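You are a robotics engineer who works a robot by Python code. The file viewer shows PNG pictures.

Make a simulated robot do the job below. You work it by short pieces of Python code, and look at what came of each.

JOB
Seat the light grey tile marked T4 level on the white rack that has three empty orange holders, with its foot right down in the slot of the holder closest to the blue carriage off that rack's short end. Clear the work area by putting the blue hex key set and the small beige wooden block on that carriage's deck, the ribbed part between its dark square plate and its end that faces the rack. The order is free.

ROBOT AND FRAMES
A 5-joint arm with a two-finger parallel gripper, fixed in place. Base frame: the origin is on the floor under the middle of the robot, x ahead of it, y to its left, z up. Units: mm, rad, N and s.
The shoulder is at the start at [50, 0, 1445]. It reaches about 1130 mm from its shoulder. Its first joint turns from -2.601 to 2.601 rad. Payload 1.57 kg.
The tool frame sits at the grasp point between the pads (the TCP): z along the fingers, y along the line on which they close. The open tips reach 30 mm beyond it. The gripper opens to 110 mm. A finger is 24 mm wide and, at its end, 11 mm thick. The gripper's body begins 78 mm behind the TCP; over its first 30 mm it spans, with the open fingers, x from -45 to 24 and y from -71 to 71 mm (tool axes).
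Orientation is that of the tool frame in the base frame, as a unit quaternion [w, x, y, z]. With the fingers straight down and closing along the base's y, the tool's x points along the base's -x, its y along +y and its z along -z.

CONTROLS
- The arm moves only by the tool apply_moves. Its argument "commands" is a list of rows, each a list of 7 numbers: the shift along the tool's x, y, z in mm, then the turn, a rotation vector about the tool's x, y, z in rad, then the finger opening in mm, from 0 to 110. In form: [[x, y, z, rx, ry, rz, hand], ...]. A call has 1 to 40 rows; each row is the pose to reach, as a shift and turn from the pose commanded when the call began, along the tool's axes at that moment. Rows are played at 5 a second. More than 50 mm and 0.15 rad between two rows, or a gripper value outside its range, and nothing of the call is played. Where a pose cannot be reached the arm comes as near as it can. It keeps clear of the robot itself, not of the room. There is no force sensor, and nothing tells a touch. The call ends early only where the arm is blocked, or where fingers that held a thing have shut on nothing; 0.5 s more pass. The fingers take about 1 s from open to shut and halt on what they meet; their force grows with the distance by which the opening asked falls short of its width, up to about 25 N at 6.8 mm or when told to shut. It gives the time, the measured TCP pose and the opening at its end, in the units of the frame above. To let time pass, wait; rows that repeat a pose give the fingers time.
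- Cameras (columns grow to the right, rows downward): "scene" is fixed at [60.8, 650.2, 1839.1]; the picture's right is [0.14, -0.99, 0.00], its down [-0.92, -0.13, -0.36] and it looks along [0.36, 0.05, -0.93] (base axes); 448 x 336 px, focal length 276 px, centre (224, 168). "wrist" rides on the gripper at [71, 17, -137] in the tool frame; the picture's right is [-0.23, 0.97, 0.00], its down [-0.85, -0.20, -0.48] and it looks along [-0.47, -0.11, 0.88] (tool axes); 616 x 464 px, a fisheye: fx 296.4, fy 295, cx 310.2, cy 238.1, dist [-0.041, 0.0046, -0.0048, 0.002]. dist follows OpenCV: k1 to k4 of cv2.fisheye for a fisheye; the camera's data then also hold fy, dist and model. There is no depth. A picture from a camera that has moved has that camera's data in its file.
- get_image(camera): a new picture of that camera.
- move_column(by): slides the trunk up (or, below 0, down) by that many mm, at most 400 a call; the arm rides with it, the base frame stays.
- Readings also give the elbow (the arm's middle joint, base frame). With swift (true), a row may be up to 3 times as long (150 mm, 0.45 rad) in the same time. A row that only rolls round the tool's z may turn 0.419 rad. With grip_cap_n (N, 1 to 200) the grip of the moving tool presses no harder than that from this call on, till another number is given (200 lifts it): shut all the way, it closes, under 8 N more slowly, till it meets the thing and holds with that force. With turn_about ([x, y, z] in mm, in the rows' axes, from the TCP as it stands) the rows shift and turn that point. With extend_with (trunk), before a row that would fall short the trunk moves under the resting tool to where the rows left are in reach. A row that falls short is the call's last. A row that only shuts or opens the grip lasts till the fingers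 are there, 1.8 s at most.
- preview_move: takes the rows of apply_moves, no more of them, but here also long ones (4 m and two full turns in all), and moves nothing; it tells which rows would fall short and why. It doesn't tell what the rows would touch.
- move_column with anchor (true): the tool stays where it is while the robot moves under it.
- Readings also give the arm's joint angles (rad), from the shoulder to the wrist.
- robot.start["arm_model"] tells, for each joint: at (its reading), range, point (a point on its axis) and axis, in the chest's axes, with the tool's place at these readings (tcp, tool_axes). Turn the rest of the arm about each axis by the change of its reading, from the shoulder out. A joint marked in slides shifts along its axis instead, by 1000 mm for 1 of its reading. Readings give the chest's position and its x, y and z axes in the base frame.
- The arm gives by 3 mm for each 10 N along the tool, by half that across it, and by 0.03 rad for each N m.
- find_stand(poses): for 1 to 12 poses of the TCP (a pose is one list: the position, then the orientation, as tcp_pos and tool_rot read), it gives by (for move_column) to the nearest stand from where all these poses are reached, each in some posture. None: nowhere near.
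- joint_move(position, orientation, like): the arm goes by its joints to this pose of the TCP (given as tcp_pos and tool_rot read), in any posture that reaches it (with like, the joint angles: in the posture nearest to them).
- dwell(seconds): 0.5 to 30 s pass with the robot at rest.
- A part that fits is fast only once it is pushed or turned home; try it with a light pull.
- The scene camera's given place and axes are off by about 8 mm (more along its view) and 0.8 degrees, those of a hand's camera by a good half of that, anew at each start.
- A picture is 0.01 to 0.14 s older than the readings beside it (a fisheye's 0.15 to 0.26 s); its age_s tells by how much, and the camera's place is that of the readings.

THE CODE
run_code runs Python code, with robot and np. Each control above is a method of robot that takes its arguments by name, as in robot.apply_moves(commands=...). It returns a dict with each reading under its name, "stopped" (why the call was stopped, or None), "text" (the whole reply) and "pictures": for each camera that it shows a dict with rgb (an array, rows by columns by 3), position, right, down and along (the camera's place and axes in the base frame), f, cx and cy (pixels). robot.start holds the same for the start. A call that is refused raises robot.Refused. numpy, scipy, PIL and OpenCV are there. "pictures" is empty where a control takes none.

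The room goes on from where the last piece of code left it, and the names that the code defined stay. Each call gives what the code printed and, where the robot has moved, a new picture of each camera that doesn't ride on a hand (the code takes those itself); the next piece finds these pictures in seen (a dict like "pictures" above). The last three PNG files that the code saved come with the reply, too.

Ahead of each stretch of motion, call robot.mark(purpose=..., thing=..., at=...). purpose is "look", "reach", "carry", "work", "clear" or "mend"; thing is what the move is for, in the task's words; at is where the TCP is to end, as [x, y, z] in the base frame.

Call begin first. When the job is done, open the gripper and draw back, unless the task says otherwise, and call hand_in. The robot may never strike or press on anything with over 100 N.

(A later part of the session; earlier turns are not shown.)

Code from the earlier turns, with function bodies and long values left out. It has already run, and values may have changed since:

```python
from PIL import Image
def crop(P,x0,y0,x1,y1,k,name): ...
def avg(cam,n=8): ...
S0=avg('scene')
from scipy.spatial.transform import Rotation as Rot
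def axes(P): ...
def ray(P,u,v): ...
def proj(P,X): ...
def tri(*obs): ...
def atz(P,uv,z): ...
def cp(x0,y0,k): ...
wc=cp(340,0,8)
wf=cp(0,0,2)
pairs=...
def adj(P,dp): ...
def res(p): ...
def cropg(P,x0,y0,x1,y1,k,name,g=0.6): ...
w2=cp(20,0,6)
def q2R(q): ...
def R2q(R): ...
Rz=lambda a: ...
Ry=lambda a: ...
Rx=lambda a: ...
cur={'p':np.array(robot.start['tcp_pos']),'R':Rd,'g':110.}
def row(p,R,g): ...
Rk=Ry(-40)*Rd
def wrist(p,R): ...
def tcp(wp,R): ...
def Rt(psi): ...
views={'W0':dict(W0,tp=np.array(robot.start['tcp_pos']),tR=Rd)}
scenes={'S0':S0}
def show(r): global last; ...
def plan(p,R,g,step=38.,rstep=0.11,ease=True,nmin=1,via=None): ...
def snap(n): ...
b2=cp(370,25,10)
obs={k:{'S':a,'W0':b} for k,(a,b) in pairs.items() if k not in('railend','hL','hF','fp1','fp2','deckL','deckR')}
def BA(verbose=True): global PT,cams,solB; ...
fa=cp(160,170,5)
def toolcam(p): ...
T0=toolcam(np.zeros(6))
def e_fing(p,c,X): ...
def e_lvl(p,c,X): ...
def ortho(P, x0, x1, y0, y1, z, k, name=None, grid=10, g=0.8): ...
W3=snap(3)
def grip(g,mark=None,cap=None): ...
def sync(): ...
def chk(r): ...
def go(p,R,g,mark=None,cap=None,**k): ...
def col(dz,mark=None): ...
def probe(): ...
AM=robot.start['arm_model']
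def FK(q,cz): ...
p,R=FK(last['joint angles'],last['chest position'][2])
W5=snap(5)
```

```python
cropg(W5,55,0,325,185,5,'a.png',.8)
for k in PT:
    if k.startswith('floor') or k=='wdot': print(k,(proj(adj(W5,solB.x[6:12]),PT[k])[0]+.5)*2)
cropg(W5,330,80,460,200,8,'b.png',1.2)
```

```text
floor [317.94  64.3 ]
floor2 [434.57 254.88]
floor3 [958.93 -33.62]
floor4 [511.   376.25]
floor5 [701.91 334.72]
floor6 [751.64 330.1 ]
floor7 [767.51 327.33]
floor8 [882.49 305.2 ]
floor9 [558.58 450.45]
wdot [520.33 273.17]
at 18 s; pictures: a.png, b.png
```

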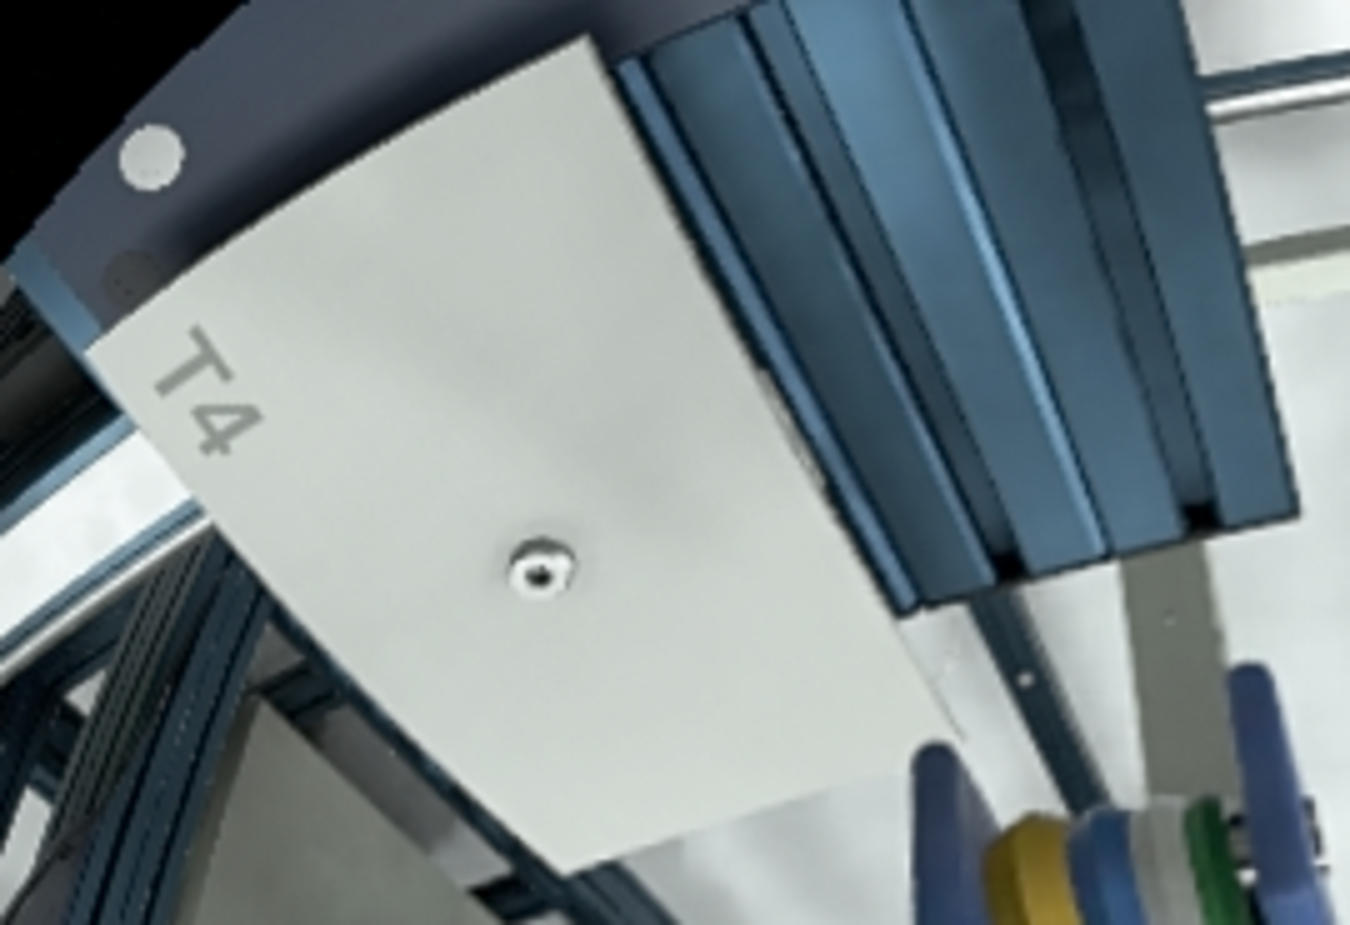

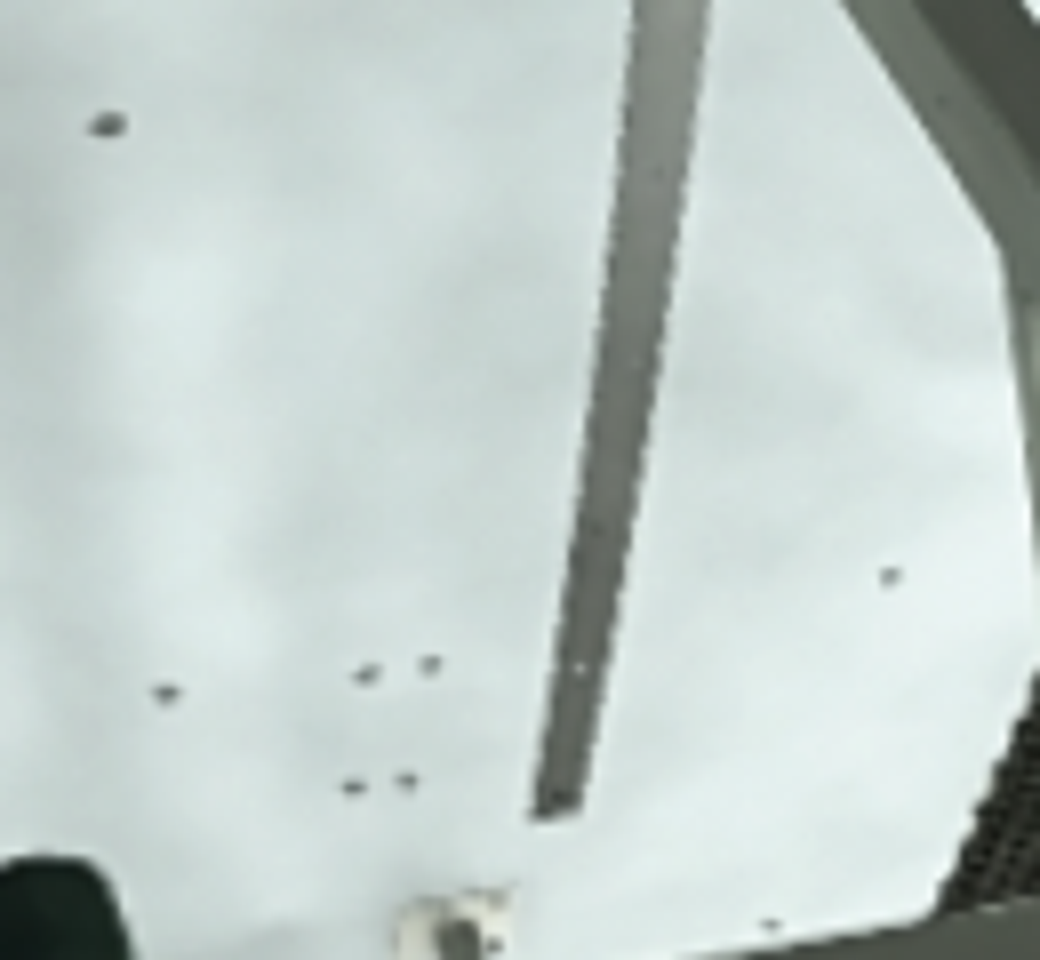

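```python
a5=cp(55,0,5); b5=cp(330,80,8)
for k,uv in dict(tileT4=a5(84,352),tileB=a5(586,35),tileD=a5(563,875),screw=a5(540,576),bolt1=a5(152,157),wdot=a5(1025,680),floor5=b5(166,693),floor6=b5(367,674),floor7=b5(431,665),floor8=b5(890,575)).items(): obs[k]['W5']=uv
obs['floor10']=dict(W5=b5(354,787),W2=b2(166,923)); obs['floor11']=dict(W5=b5(406,781),W2=b2(250,920))
obs['deckL']=dict(S=pairs['deckL'][0],W0=wc(1072,792),W5=a5(1301,516))
BA(False); print({k:PT[k] for k in PT if k[:2] in ('ti','sc','bo','de','hs','M1')})
ortho(cams['W5'],0,240,680,910,float(PT['deckL'][2]),4,'a.png',20,.7)
print([atz(cams['W5'],a5(*uv),792) for uv in[(765,370),(828,485)]])
```

```text
cost 39.94573124360937 scene [ -1.42   2.03   9.89  -2.04 -13.81  -9.49] mount [ 5.41  3.32 -3.93 13.33  4.71 -1.32] sd [0.47 0.67 0.86 2.14 2.08 1.96]
{'tileT4': array([ 32.05, 693.95, 831.  ]), 'tileB': array([ 31.61, 804.47, 830.71]), 'tileC': array([221.16, 803.71, 830.97]), 'tileD': array([221.77, 693.84, 831.61]), 'screw': array([126.95, 748.25, 839.77]), 'bolt1': array([ 10.1 , 717.37, 811.56]), 'bolt2': array([ 10.15, 837.8 , 811.5 ]), 'hs1': array([646.4 , 885.45, 943.53]), 'hs0': array([645.97, 904.14, 944.56]), 'M1': array([622.51, 913.32, 939.98]), 'deckL': array([204.44, 888.23, 800.92])}
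[array([130.35, 790.58, 792.  ]), array([165.93, 790.64, 792.  ])]
at 18 s; pictures: a.png
```

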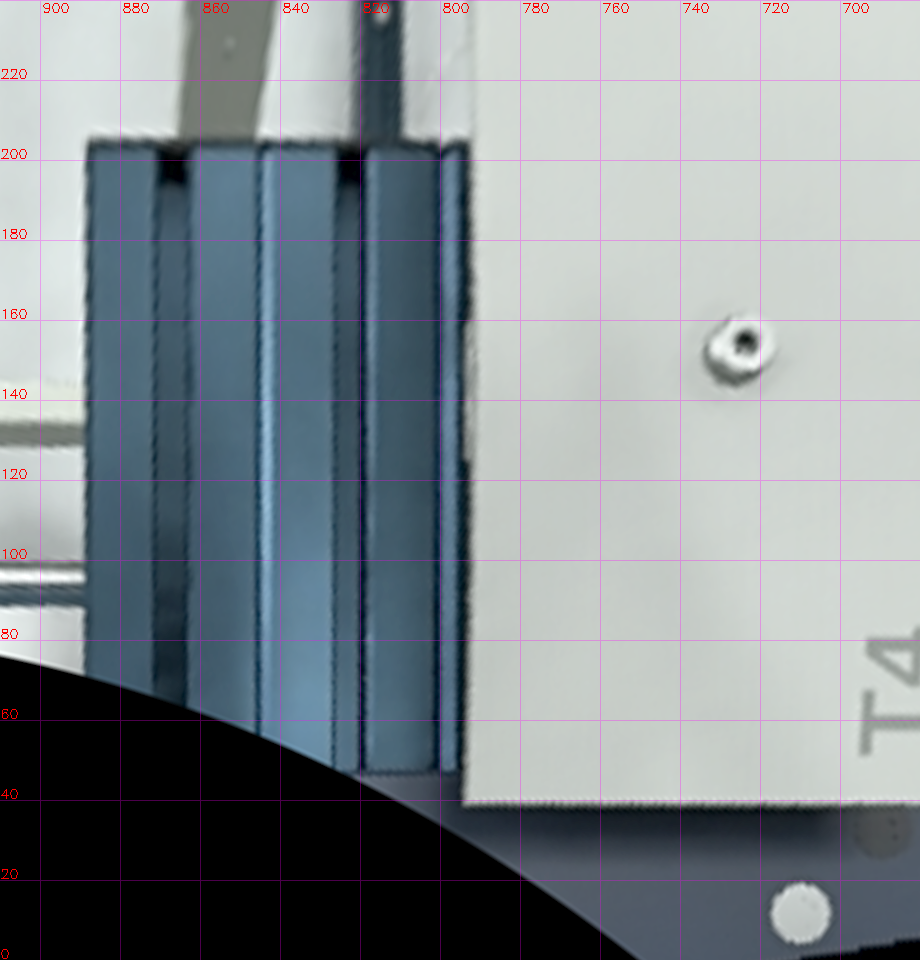

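```python
robot.mark(purpose='carry',thing='blue hex key set',at=[121,862,838])
col(-135); W6=snap(6); cropg(W6,30,40,350,290,4,'a.png',.7)
```

```text
None t 19.6 tcp [121.6, 862.7, 855.8] [0.341, 0.002, 0.94, -0.001] g 35.5 q [-1.665, 0.0, 0.0, 0.347, -0.696, -1.635, 1.646] chest [0.0, -0.0, 1038.5]
 cmd [121.   862.   855.01]
at 20 s; pictures: scene, w.png, a.png
```

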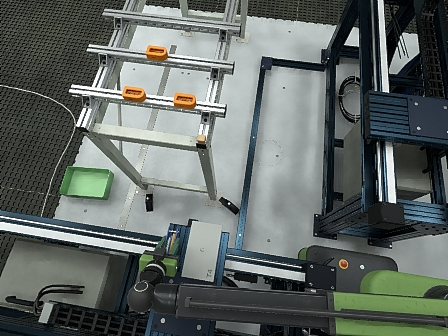

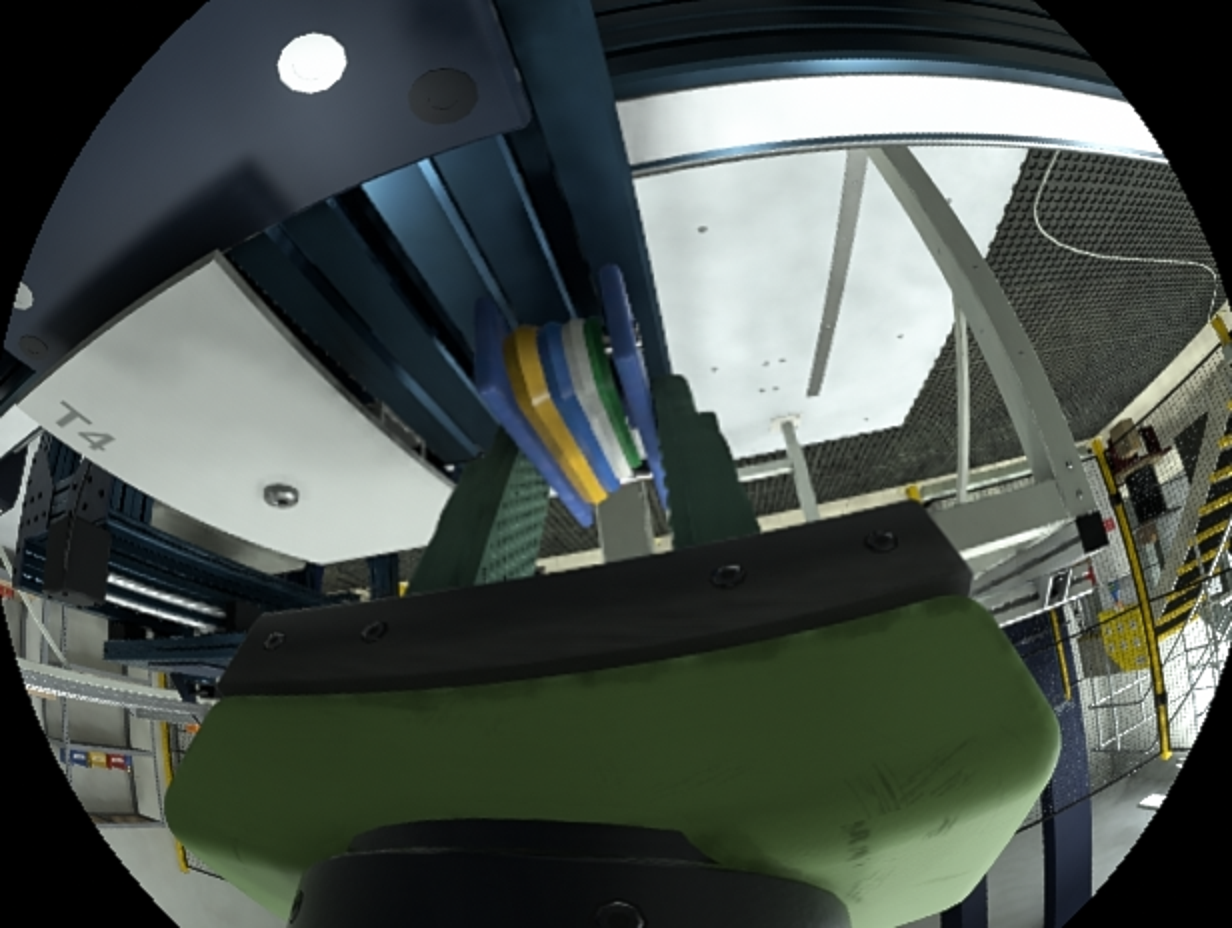

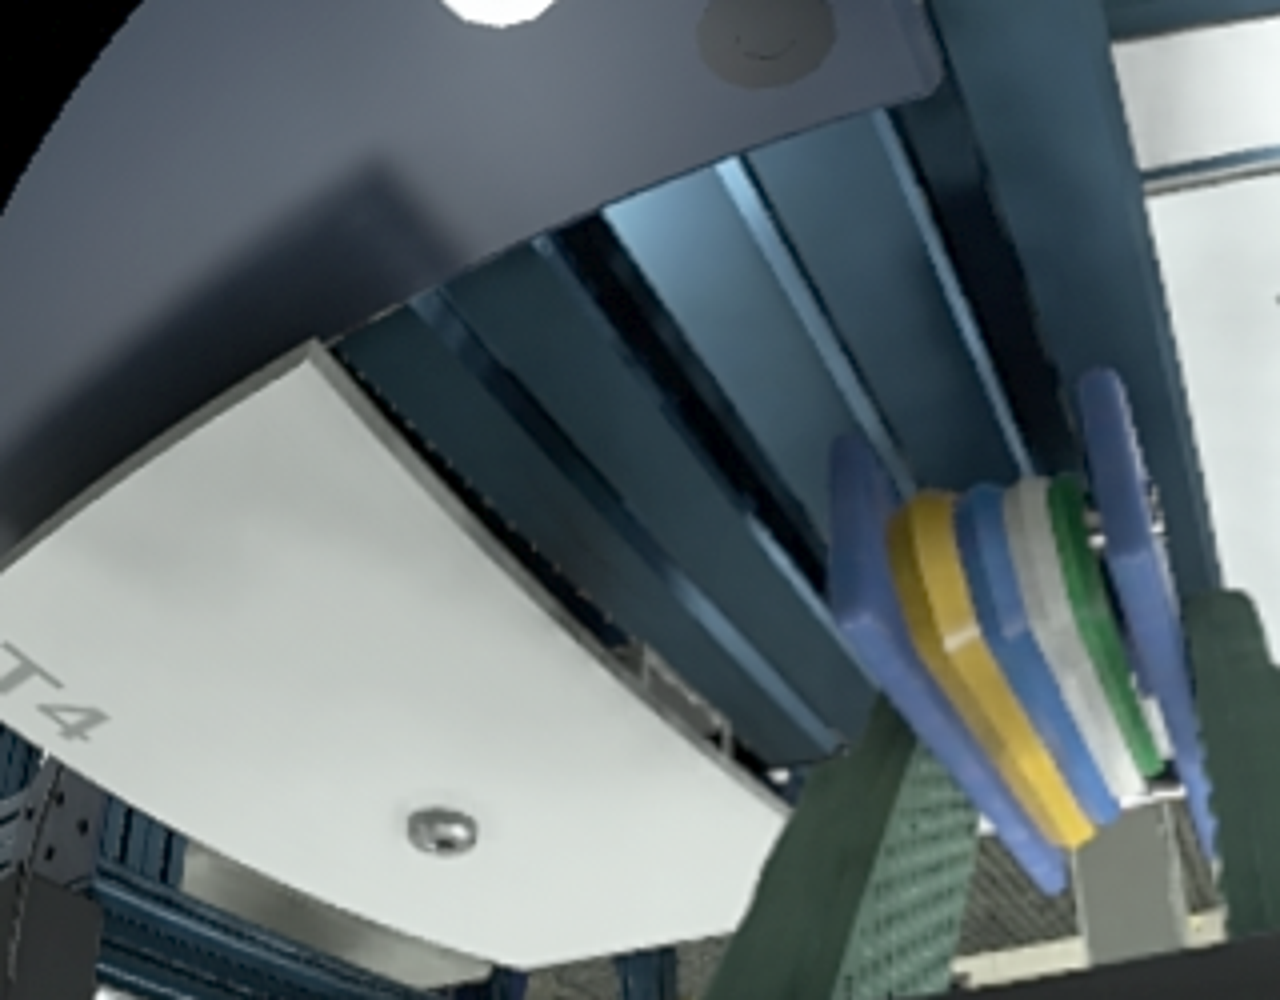

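```python
def dot(P,uv,r=3,sign=-1):
    g=P['rgb'].astype(float).mean(2); u,v=uv
    for i in range(3):
        u0,v0=int(round(u)),int(round(v)); p=g[v0-r:v0+r+1,u0-r:u0+r+1]; w=sign*(p-np.median(p)); w=np.clip(w-0.3*w.max(),0,None)
        yy,xx=np.mgrid[v0-r:v0+r+1,u0-r:u0+r+1]; u,v=(w*xx).sum()/w.sum(),(w*yy).sum()/w.sum()
    return (u,v)
a6=cp(30,40,4)
for k,uv in dict(tileB=a6(310,354),tileD=a6(520,970),bolt2=wf(312,63),dk=wf(443,96),screw=a6(438,843),floor5=dot(W6,wf(714,369)),floor6=dot(W6,wf(766,363)),floor7=dot(W6,wf(782,360)),floor8=dot(W6,wf(900,336)),floor10=dot(W6,wf(762,390)),floor11=dot(W6,wf(775,388))).items(): obs[k]['W6']=uv
obs['floor12']=dict(W5=b5(108,125),W6=dot(W6,wf(702,229),4))
obs['dj']=dict(W5=a5(921,608),W6=a6(845,757))
BA(False); print({k:PT[k] for k in PT if k[:2] in ('ti','sc','bo','de','hs','M1','dj','dk')})
i1=ortho(cams['W6'],40,220,770,900,801,5,None,10,.5); i2=ortho(cams['W5'],40,220,770,900,801,5,None,10,.6); Image.fromarray(np.hstack([i1,i2])).save('a.png')
cropg(W6,165,180,235,250,14,'b.png',.6)
```

```text
cost 42.70413139079355 scene [ -1.06   2.32  10.46  -1.75 -14.13  -9.42] mount [ 5.3   3.3  -3.93 13.12  5.24 -1.17] sd [0.45 0.65 0.85 1.87 2.01 1.72]
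{'tileT4': array([ 32.3 , 693.91, 831.74]), 'tileB': array([ 32.02, 804.38, 831.27]), 'tileC': array([221.13, 803.52, 831.71]), 'tileD': array([221.62, 693.76, 832.62]), 'screw': array([126.91, 748.04, 840.57]), 'bolt1': array([ 10.37, 717.3 , 812.32]), 'bolt2': array([ 10.46, 837.57, 812.26]), 'dk': array([ 30.35, 857.29, 811.79]), 'hs1': array([646.35, 885.4 , 943.56]), 'hs0': array([645.92, 904.08, 944.6 ]), 'M1': array([622.4 , 913.22, 940.09]), 'deckL': array([204.46, 888.03, 801.58]), 'dj': array([200.58, 800.26, 804.75])}
at 20 s; pictures: a.png, b.png
```

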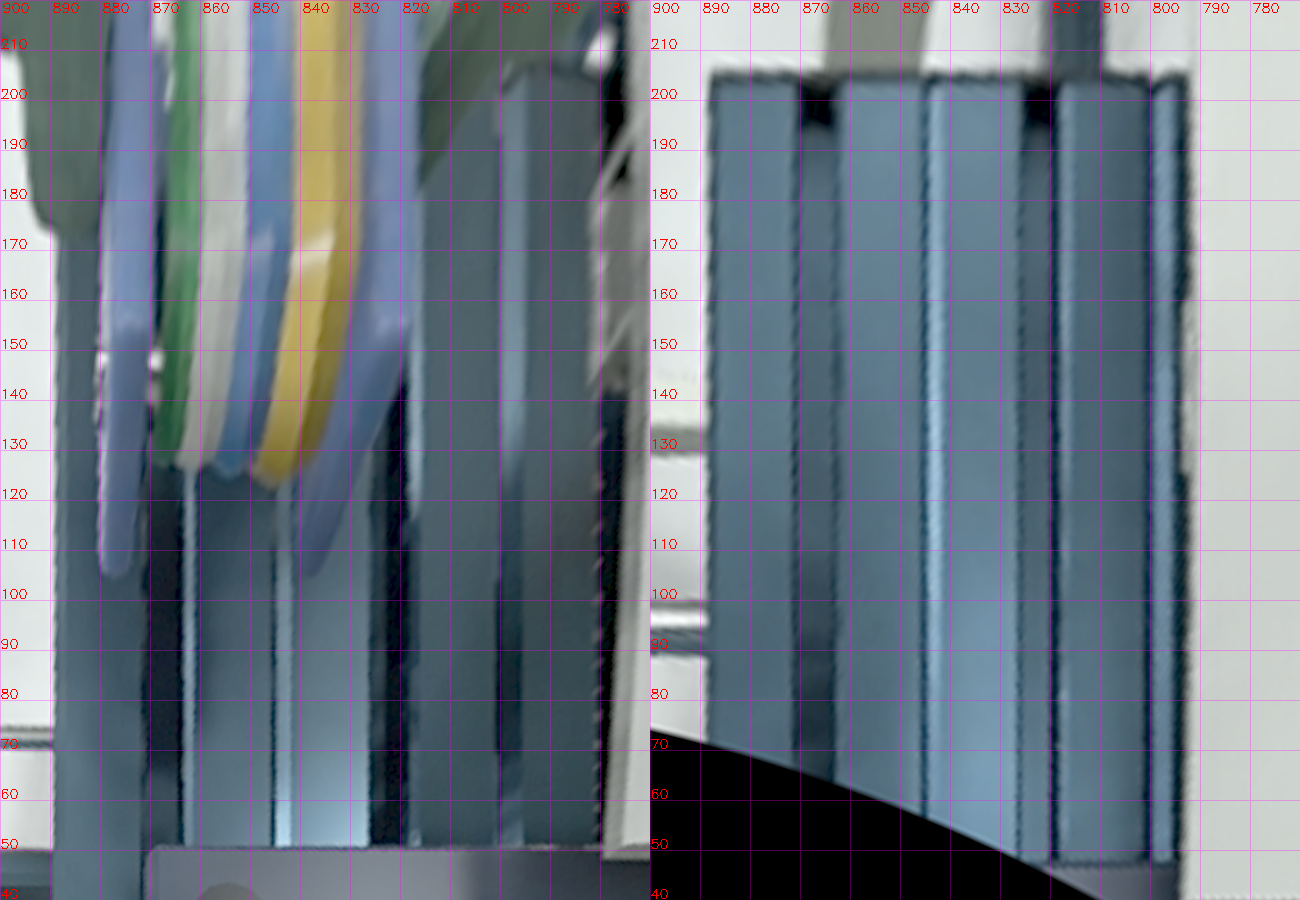

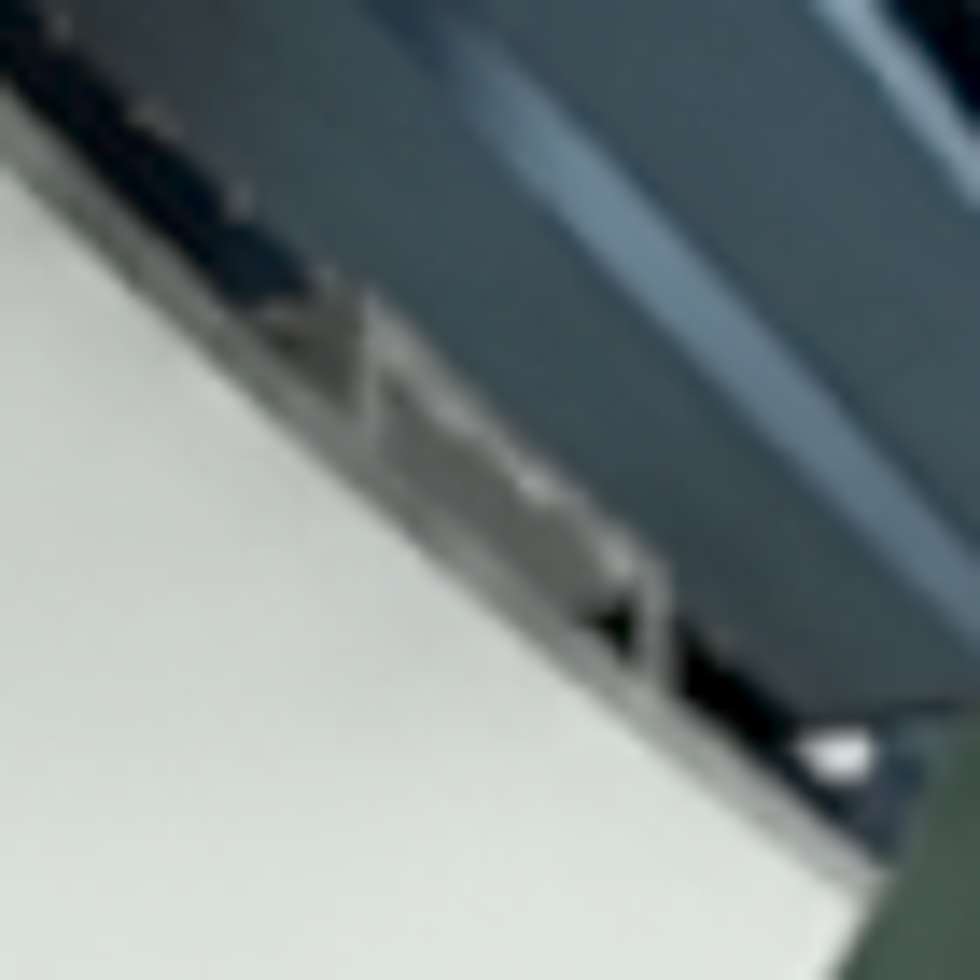

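```python
b6=cp(165,180,14)
print(PT['barend'],PT['kN1'],tri((cams['W5'],a5(765,368)),(cams['W6'],b6(368,290))),tri((cams['W5'],a5(828,478)),(cams['W6'],b6(665,560))))
col(-19); W7=snap(7)
```

```text
[666.2  748.17 923.84] [593.18 769.72 925.4 ] (array([112.39, 801.49, 823.15]), [0.0, 0.0]) (array([142.79, 801.49, 822.54]), [0.4, 0.4])
None t 20.5 tcp [121.3, 863.0, 835.9] [0.342, 0.002, 0.94, -0.001] g 35.5 q [-1.665, 0.0, 0.0, 0.347, -0.696, -1.635, 1.646] chest [-0.2, -0.8, 1017.8]
 cmd [121.   862.   836.01]
at 20 s; pictures: scene, w.png
```

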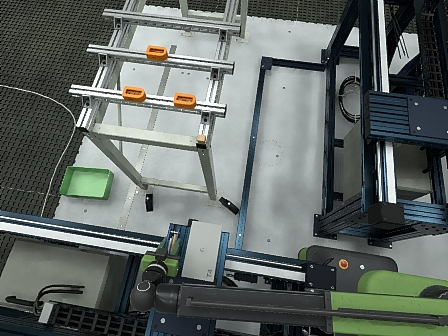

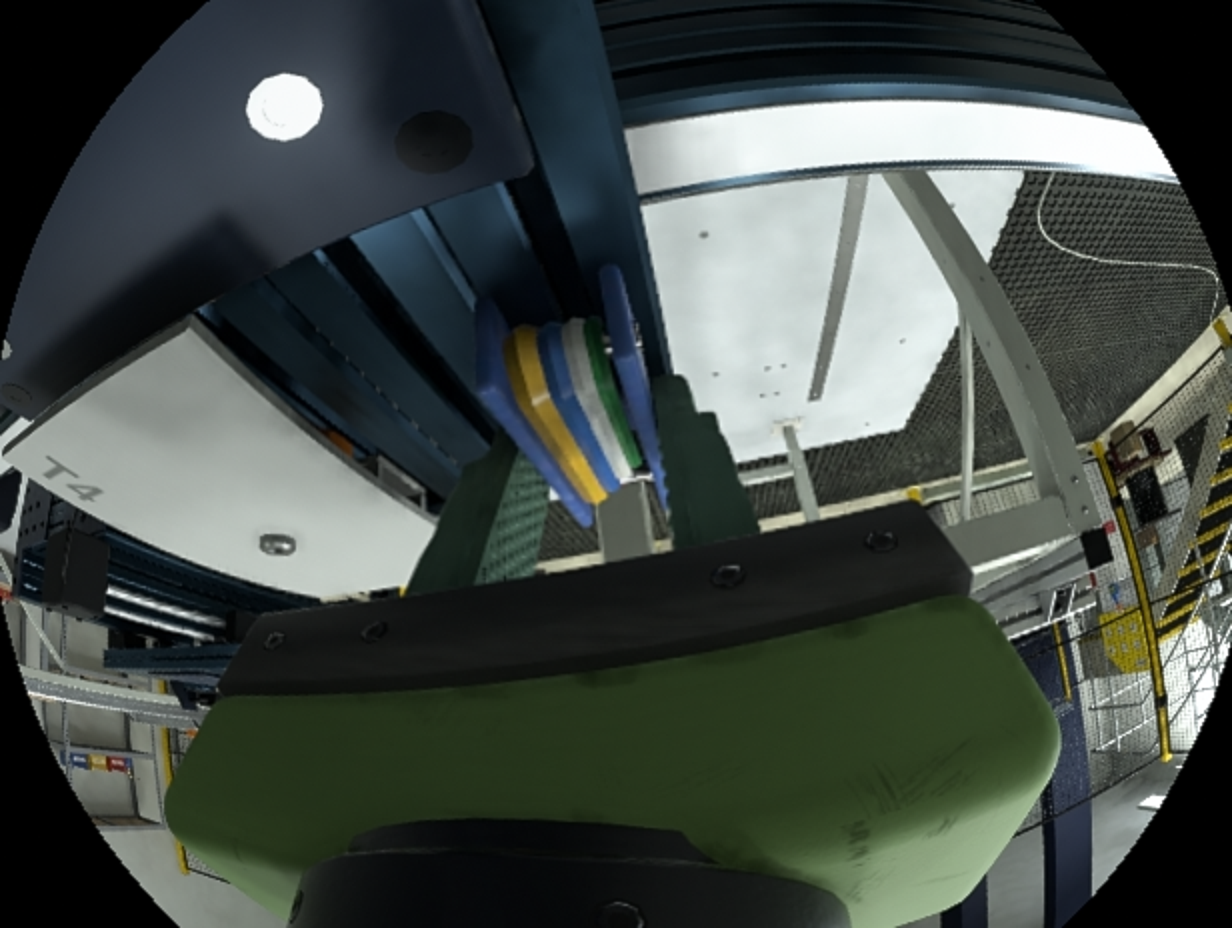

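```python
for k,uv in dict(tileB=wf(189,327),bolt2=wf(285,107),dk=wf(434,142),floor5=dot(W7,wf(716,374)),floor6=dot(W7,wf(767,369)),floor7=dot(W7,wf(784,366)),floor8=dot(W7,wf(902,341)),floor12=dot(W7,wf(704,235),4)).items(): obs[k]['W7']=uv
BA(False); print({k:PT[k] for k in PT if k[:2] in ('ti','sc','bo','de','dj','dk')})
print(atz(cams['W7'],wf(609,265),801.8)-W7['tp'], atz(cams['W3'],wf(608,256),923.5)-W3['tp'])
print(atz(cams['W7'],wf(330,432),801.8),atz(cams['W7'],wf(342,433),801.8),atz(cams['W7'],wf(352,447),801.8))
cropg(W7,150,200,230,270,14,'b.png',.5);cropg(W7,220,110,340,220,9,'a.png',.5)
```

```text
cost 45.09882685337283 scene [ -1.07   2.26  10.21  -1.94 -14.03  -9.83] mount [ 5.3   3.29 -3.96 13.04  5.32 -1.5 ] sd [0.45 0.64 0.85 1.76 1.97 1.65]
{'tileT4': array([ 32.07, 693.68, 831.57]), 'tileB': array([ 31.68, 804.23, 831.14]), 'tileC': array([220.95, 803.35, 831.53]), 'tileD': array([221.47, 693.57, 832.46]), 'screw': array([126.71, 747.85, 840.38]), 'bolt1': array([ 10.14, 716.98, 811.93]), 'bolt2': array([ 10.18, 837.46, 811.74]), 'dk': array([ 30.05, 857.12, 811.24]), 'deckL': array([204.27, 887.92, 801.37]), 'dj': array([200.43, 800.14, 804.53])}
[-37.43  15.69 -34.1 ] [-40.37  15.72 -36.2 ]
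[124.16 772.35 801.8 ] [126.91 775.76 801.8 ] [137.57 773.03 801.8 ]
at 20 s; pictures: b.png, a.png
```

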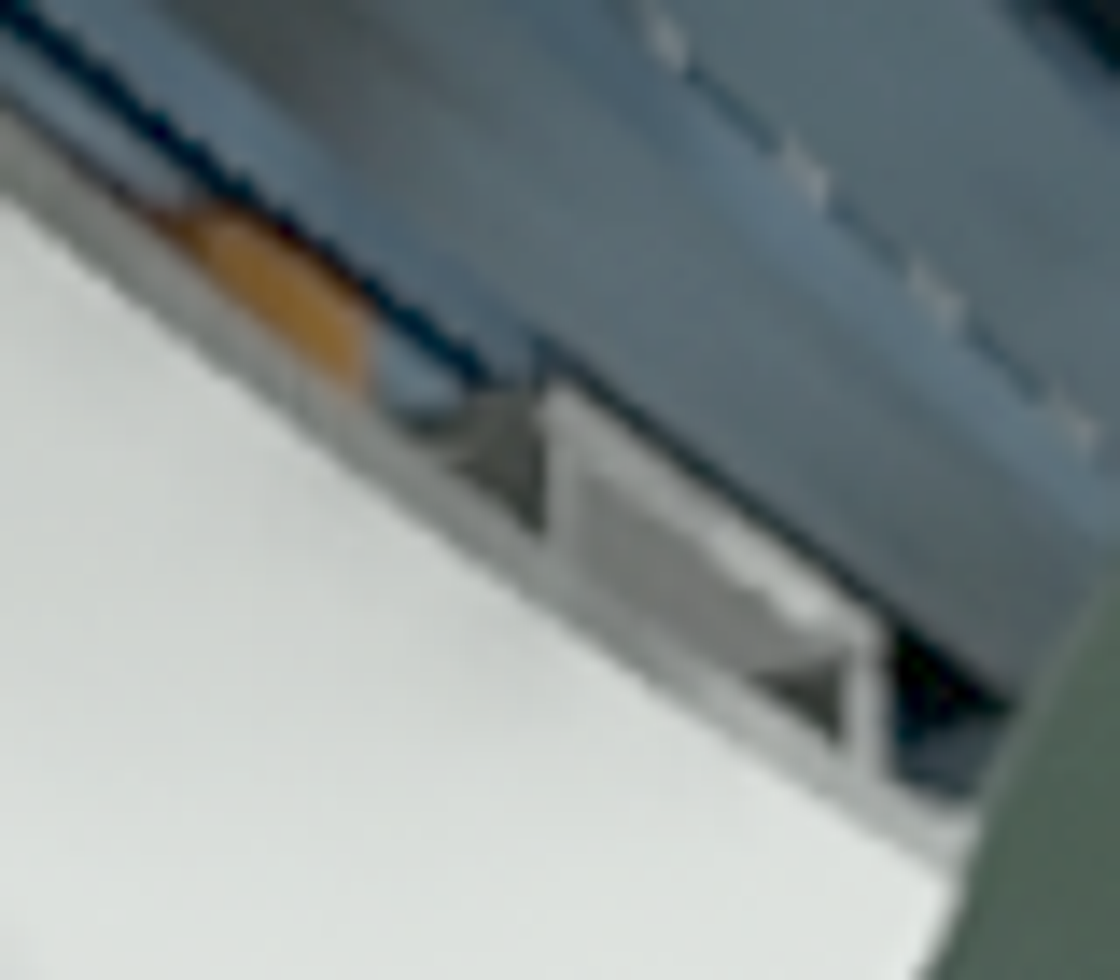

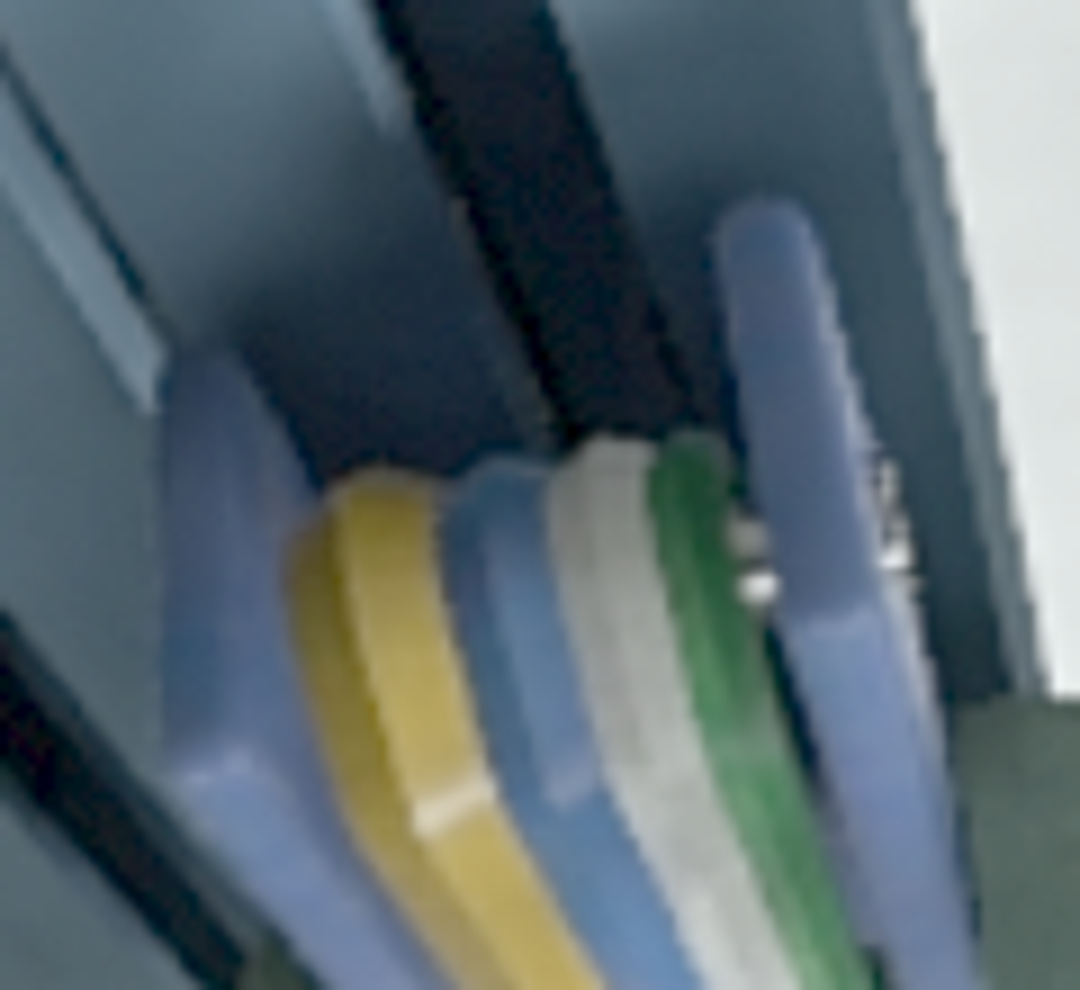

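```python
grip(54,mark=('clear','blue hex key set'))
W8=snap(8); del views['W8']
print({k:PT[k] for k in PT if k[0]=='m'})
cropg(scenes['S3'],180,80,448,336,5,'a.png',.6); cropg(scenes['S7'],110,200,448,336,5,'b.png',.6)
```

```text
None t 21.0 tcp [121.2, 863.1, 836.0] [0.342, 0.002, 0.94, -0.002] g 53.6 q [-1.665, 0.0, 0.0, 0.347, -0.696, -1.635, 1.646] chest [-0.2, -0.9, 1018.1]
{'m1': array([136.68, 354.47, 768.64]), 'm2': array([136.51, 282.33, 774.55]), 'm3': array([ 77.28, 280.23, 769.25]), 'm4': array([ 76.56, 353.56, 763.8 ]), 'mlab': array([-12.54, 306.12, 757.18])}
at 21 s; pictures: scene, w.png, a.png, b.png
```

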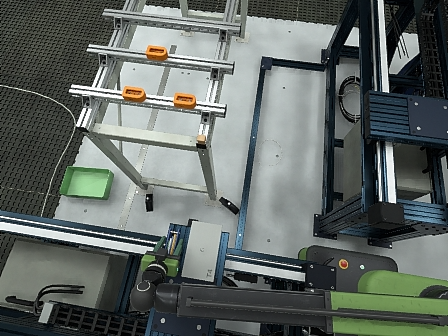

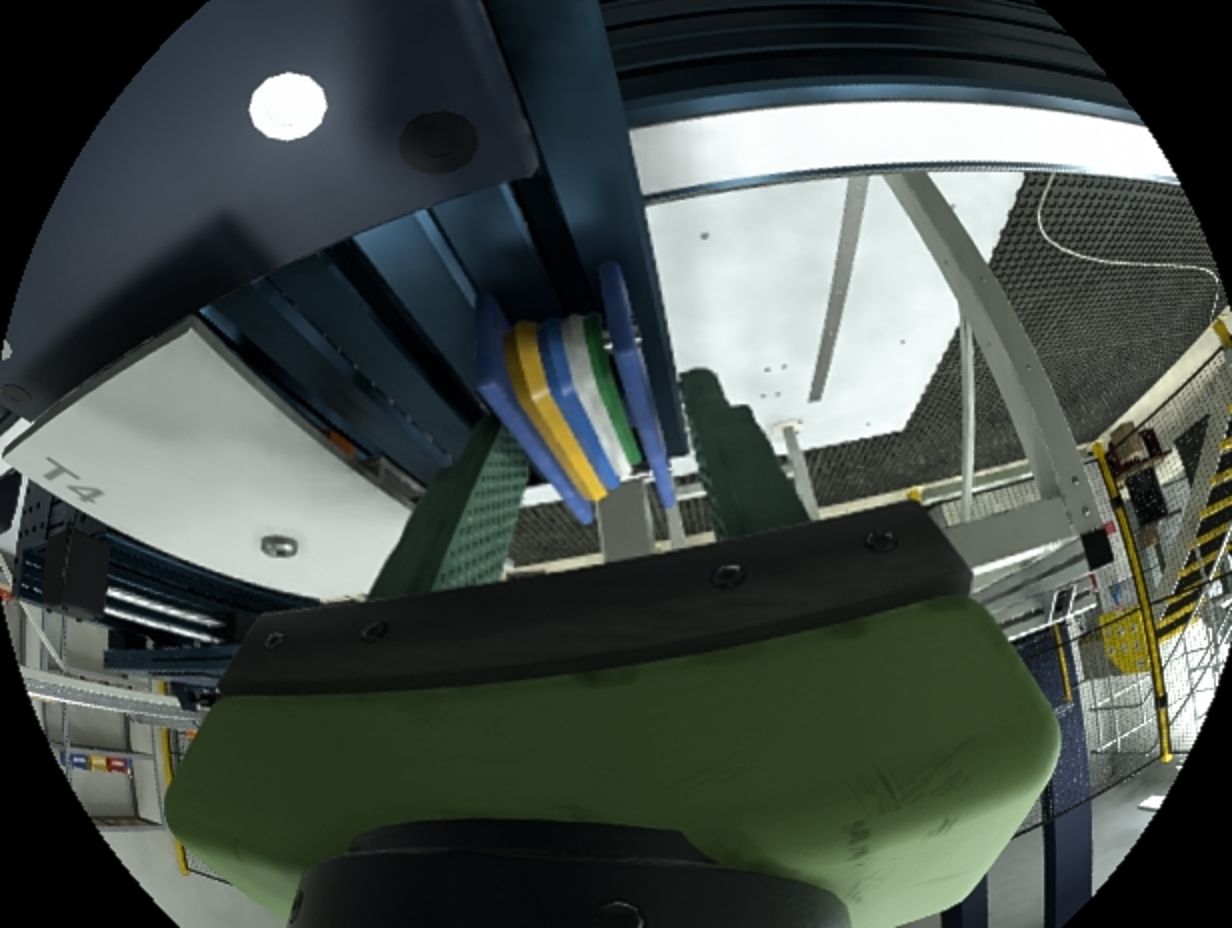

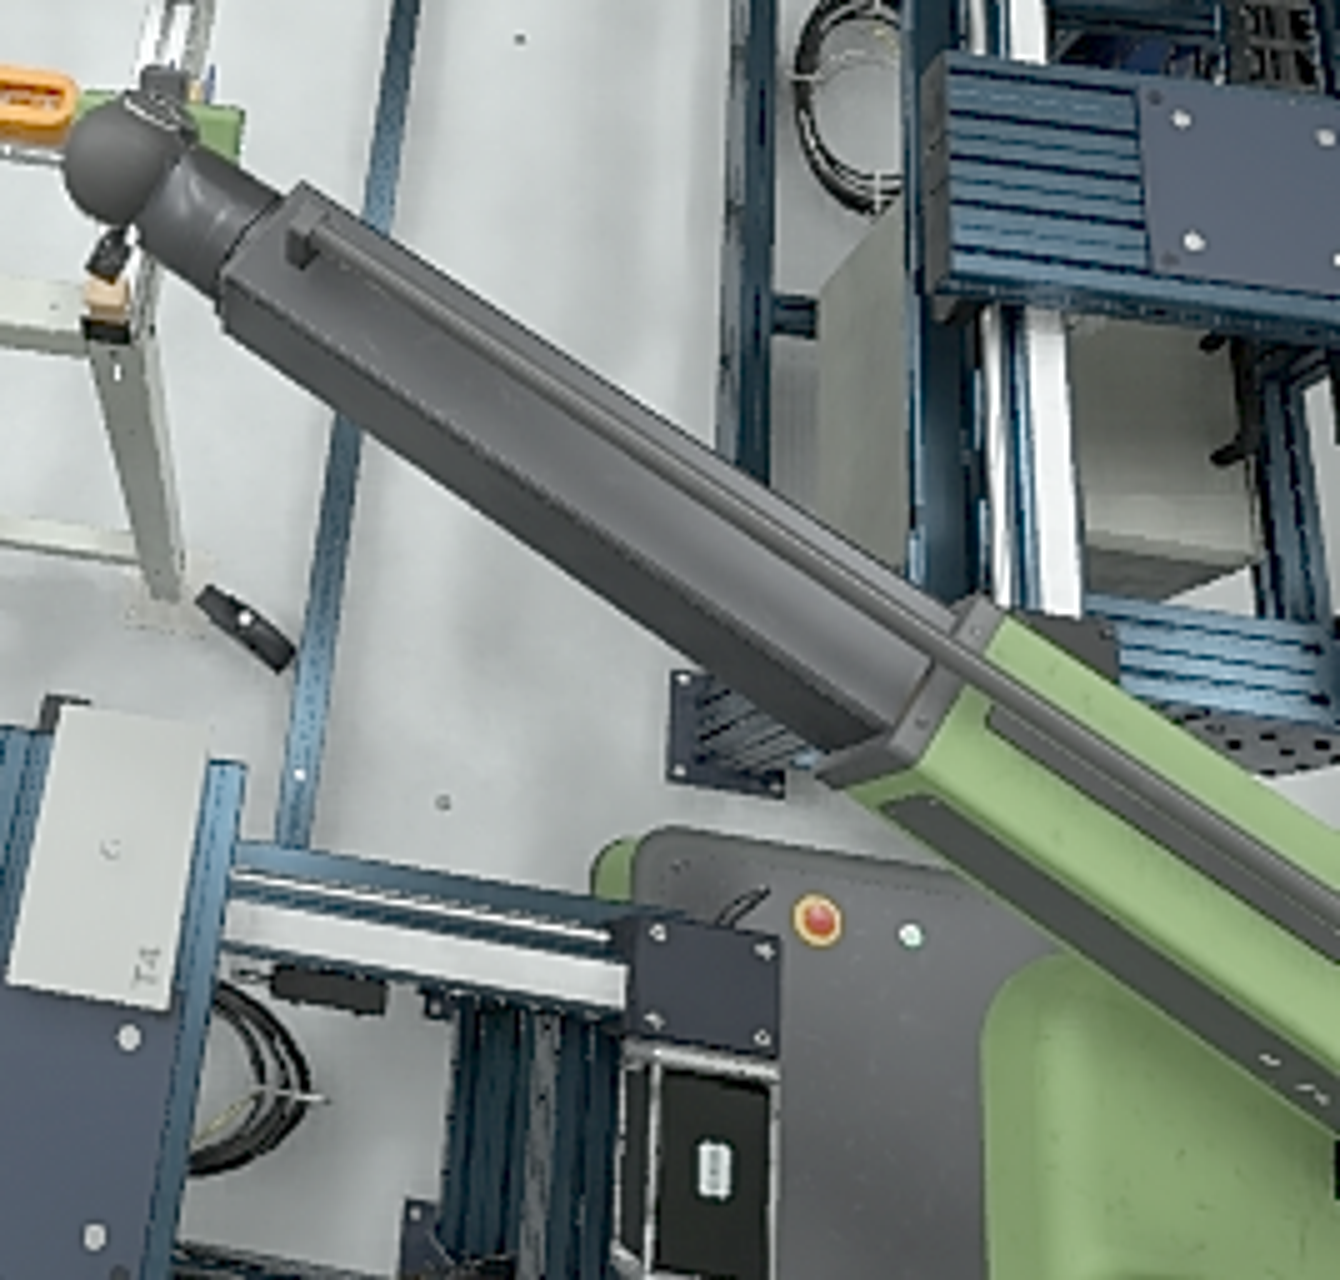

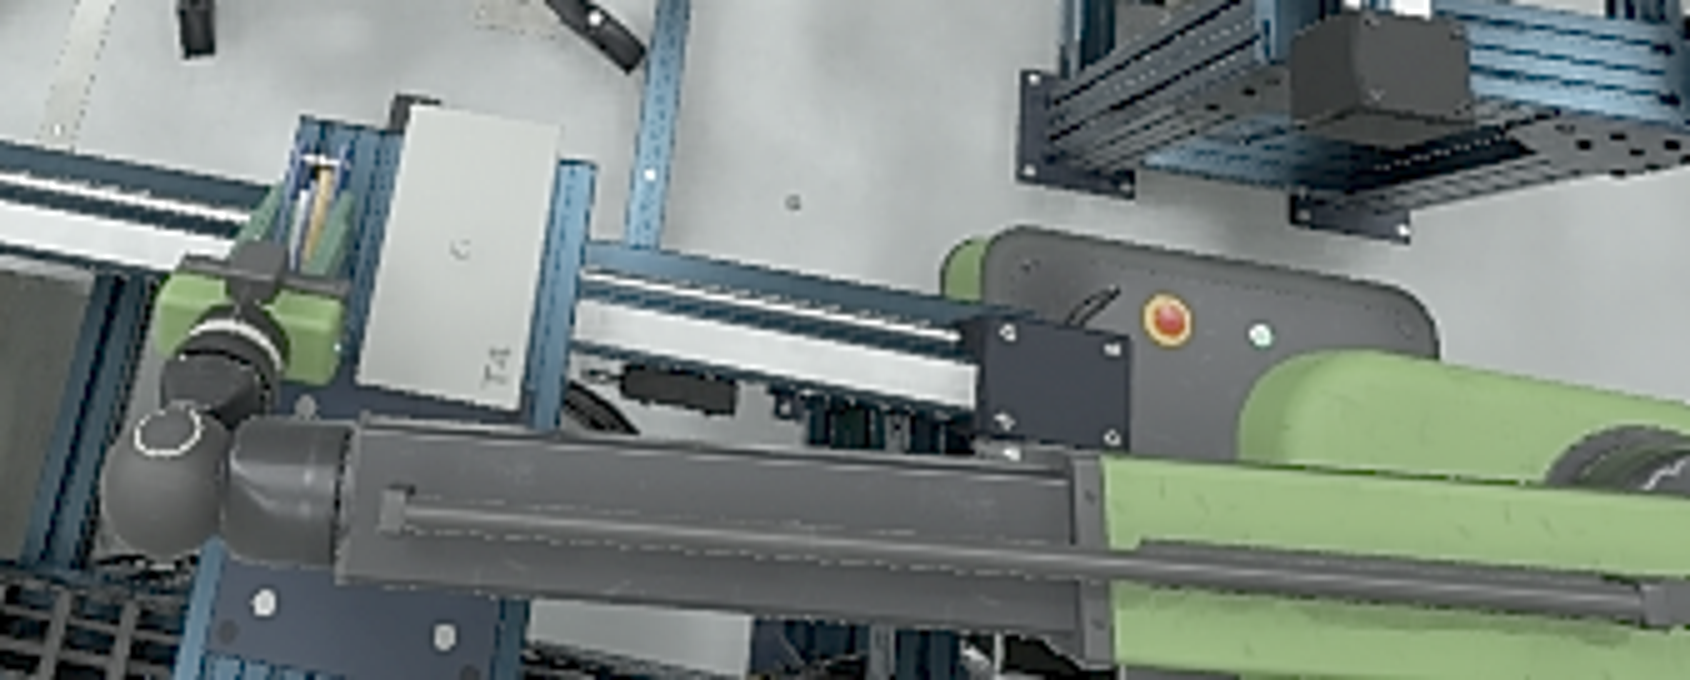

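```python
Sc=cams['S']; s3=cp(180,80,5); s7=cp(110,200,5)
def armc(uv,z,a):
    X=atz(Sc,uv,z)-[50,0,0]; return np.array([X[0]*np.cos(a)+X[1]*np.sin(a),-X[0]*np.sin(a)+X[1]*np.cos(a)])
for h in (40,45,50,55): print(h,'top',armc(s3(1003,615),1141+h,1.068),armc(s3(918,770),1141+h,1.068),armc(s7(1105,458),1018+h,1.665),armc(s7(1112,665),1018+h,1.665),'bot',armc(s3(845,790),1141-h,1.068),armc(s3(1300,1125),1141-h,1.068),armc(s3(818,775),1141-h,1.068))
for z in (760,770,780): print(z,atz(Sc,s3(780,938),z),atz(Sc,s3(640,918),z),atz(cams['W0'],w2(928,794),z))
for z in (900,870):print('trunk',atz(Sc,s7(1240,430),z),atz(Sc,s3(980,1050),z+123))
cropg(S0,192,130,212,152,40,'a.png',1);cropg(W5,290,235,335,285,18,'b.png',.8)
T=adj(T0,solB.x[6:12])
def atx(P,uv,x):
    o,d=ray(P,*uv); return o+d*(x-o[0])/d[0]
print(T['position'],[atx(T,fa(*uv),10)-[0,35.1,0] for uv in[(965,72),(1045,68),(1085,150),(1145,152),(1250,295),(1322,415)]])
print([atx(T,wf(*uv),23) for uv in[(262,614),(921,502),(220,695),(973,590)]])
```

```text
40 top [384.7  -47.21] [382.41  42.94] [381.38 -49.1 ] [384.84  43.25] bot [383.16  42.71] [139.03  48.94] [397.79  44.48]
45 top [386.18 -44.51] [383.91  44.95] [383.11 -49.26] [386.55  42.49] bot [381.83  40.92] [136.02  47.19] [396.56  42.71]
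50 top [387.66 -41.8 ] [385.41  46.96] [384.83 -49.42] [388.25  41.74] bot [380.5   39.13] [133.02  45.44] [395.33  40.93]
55 top [389.14 -39.1 ] [386.91  48.97] [386.56 -49.57] [389.95  40.98] bot [379.17  37.34] [130.01  43.69] [394.1   39.15]
760 [146.71 264.76 760.  ] [144.64 365.72 760.  ] [148.22 266.72 760.  ]
770 [145.92 268.38 770.  ] [143.87 368.4  770.  ] [148.39 271.65 770.  ]
780 [145.13 271.99 780.  ] [143.1  371.07 780.  ] [148.56 276.58 780.  ]
trunk [ 92.21 247.8  900.  ] [  85.79  254.22 1023.  ]
trunk [ 93.18 234.76 870.  ] [ 86.66 239.43 993.  ]
[  68.68   21.92 -142.06] [array([10.  ,  0.62, 31.94]), array([10.  , 10.02, 27.59]), array([10.  ,  8.99, -0.5 ]), array([10.  , 14.62, -4.08]), array([ 10.  ,  15.35, -37.7 ]), array([ 10.  ,  14.97, -56.94])]
[array([ 23.  , -52.11, -77.35]), array([ 23.  ,  53.88, -78.85]), array([ 23.  , -50.02, -97.41]), array([ 23.  ,  52.18, -98.07])]
at 21 s; pictures: a.png, b.png
```

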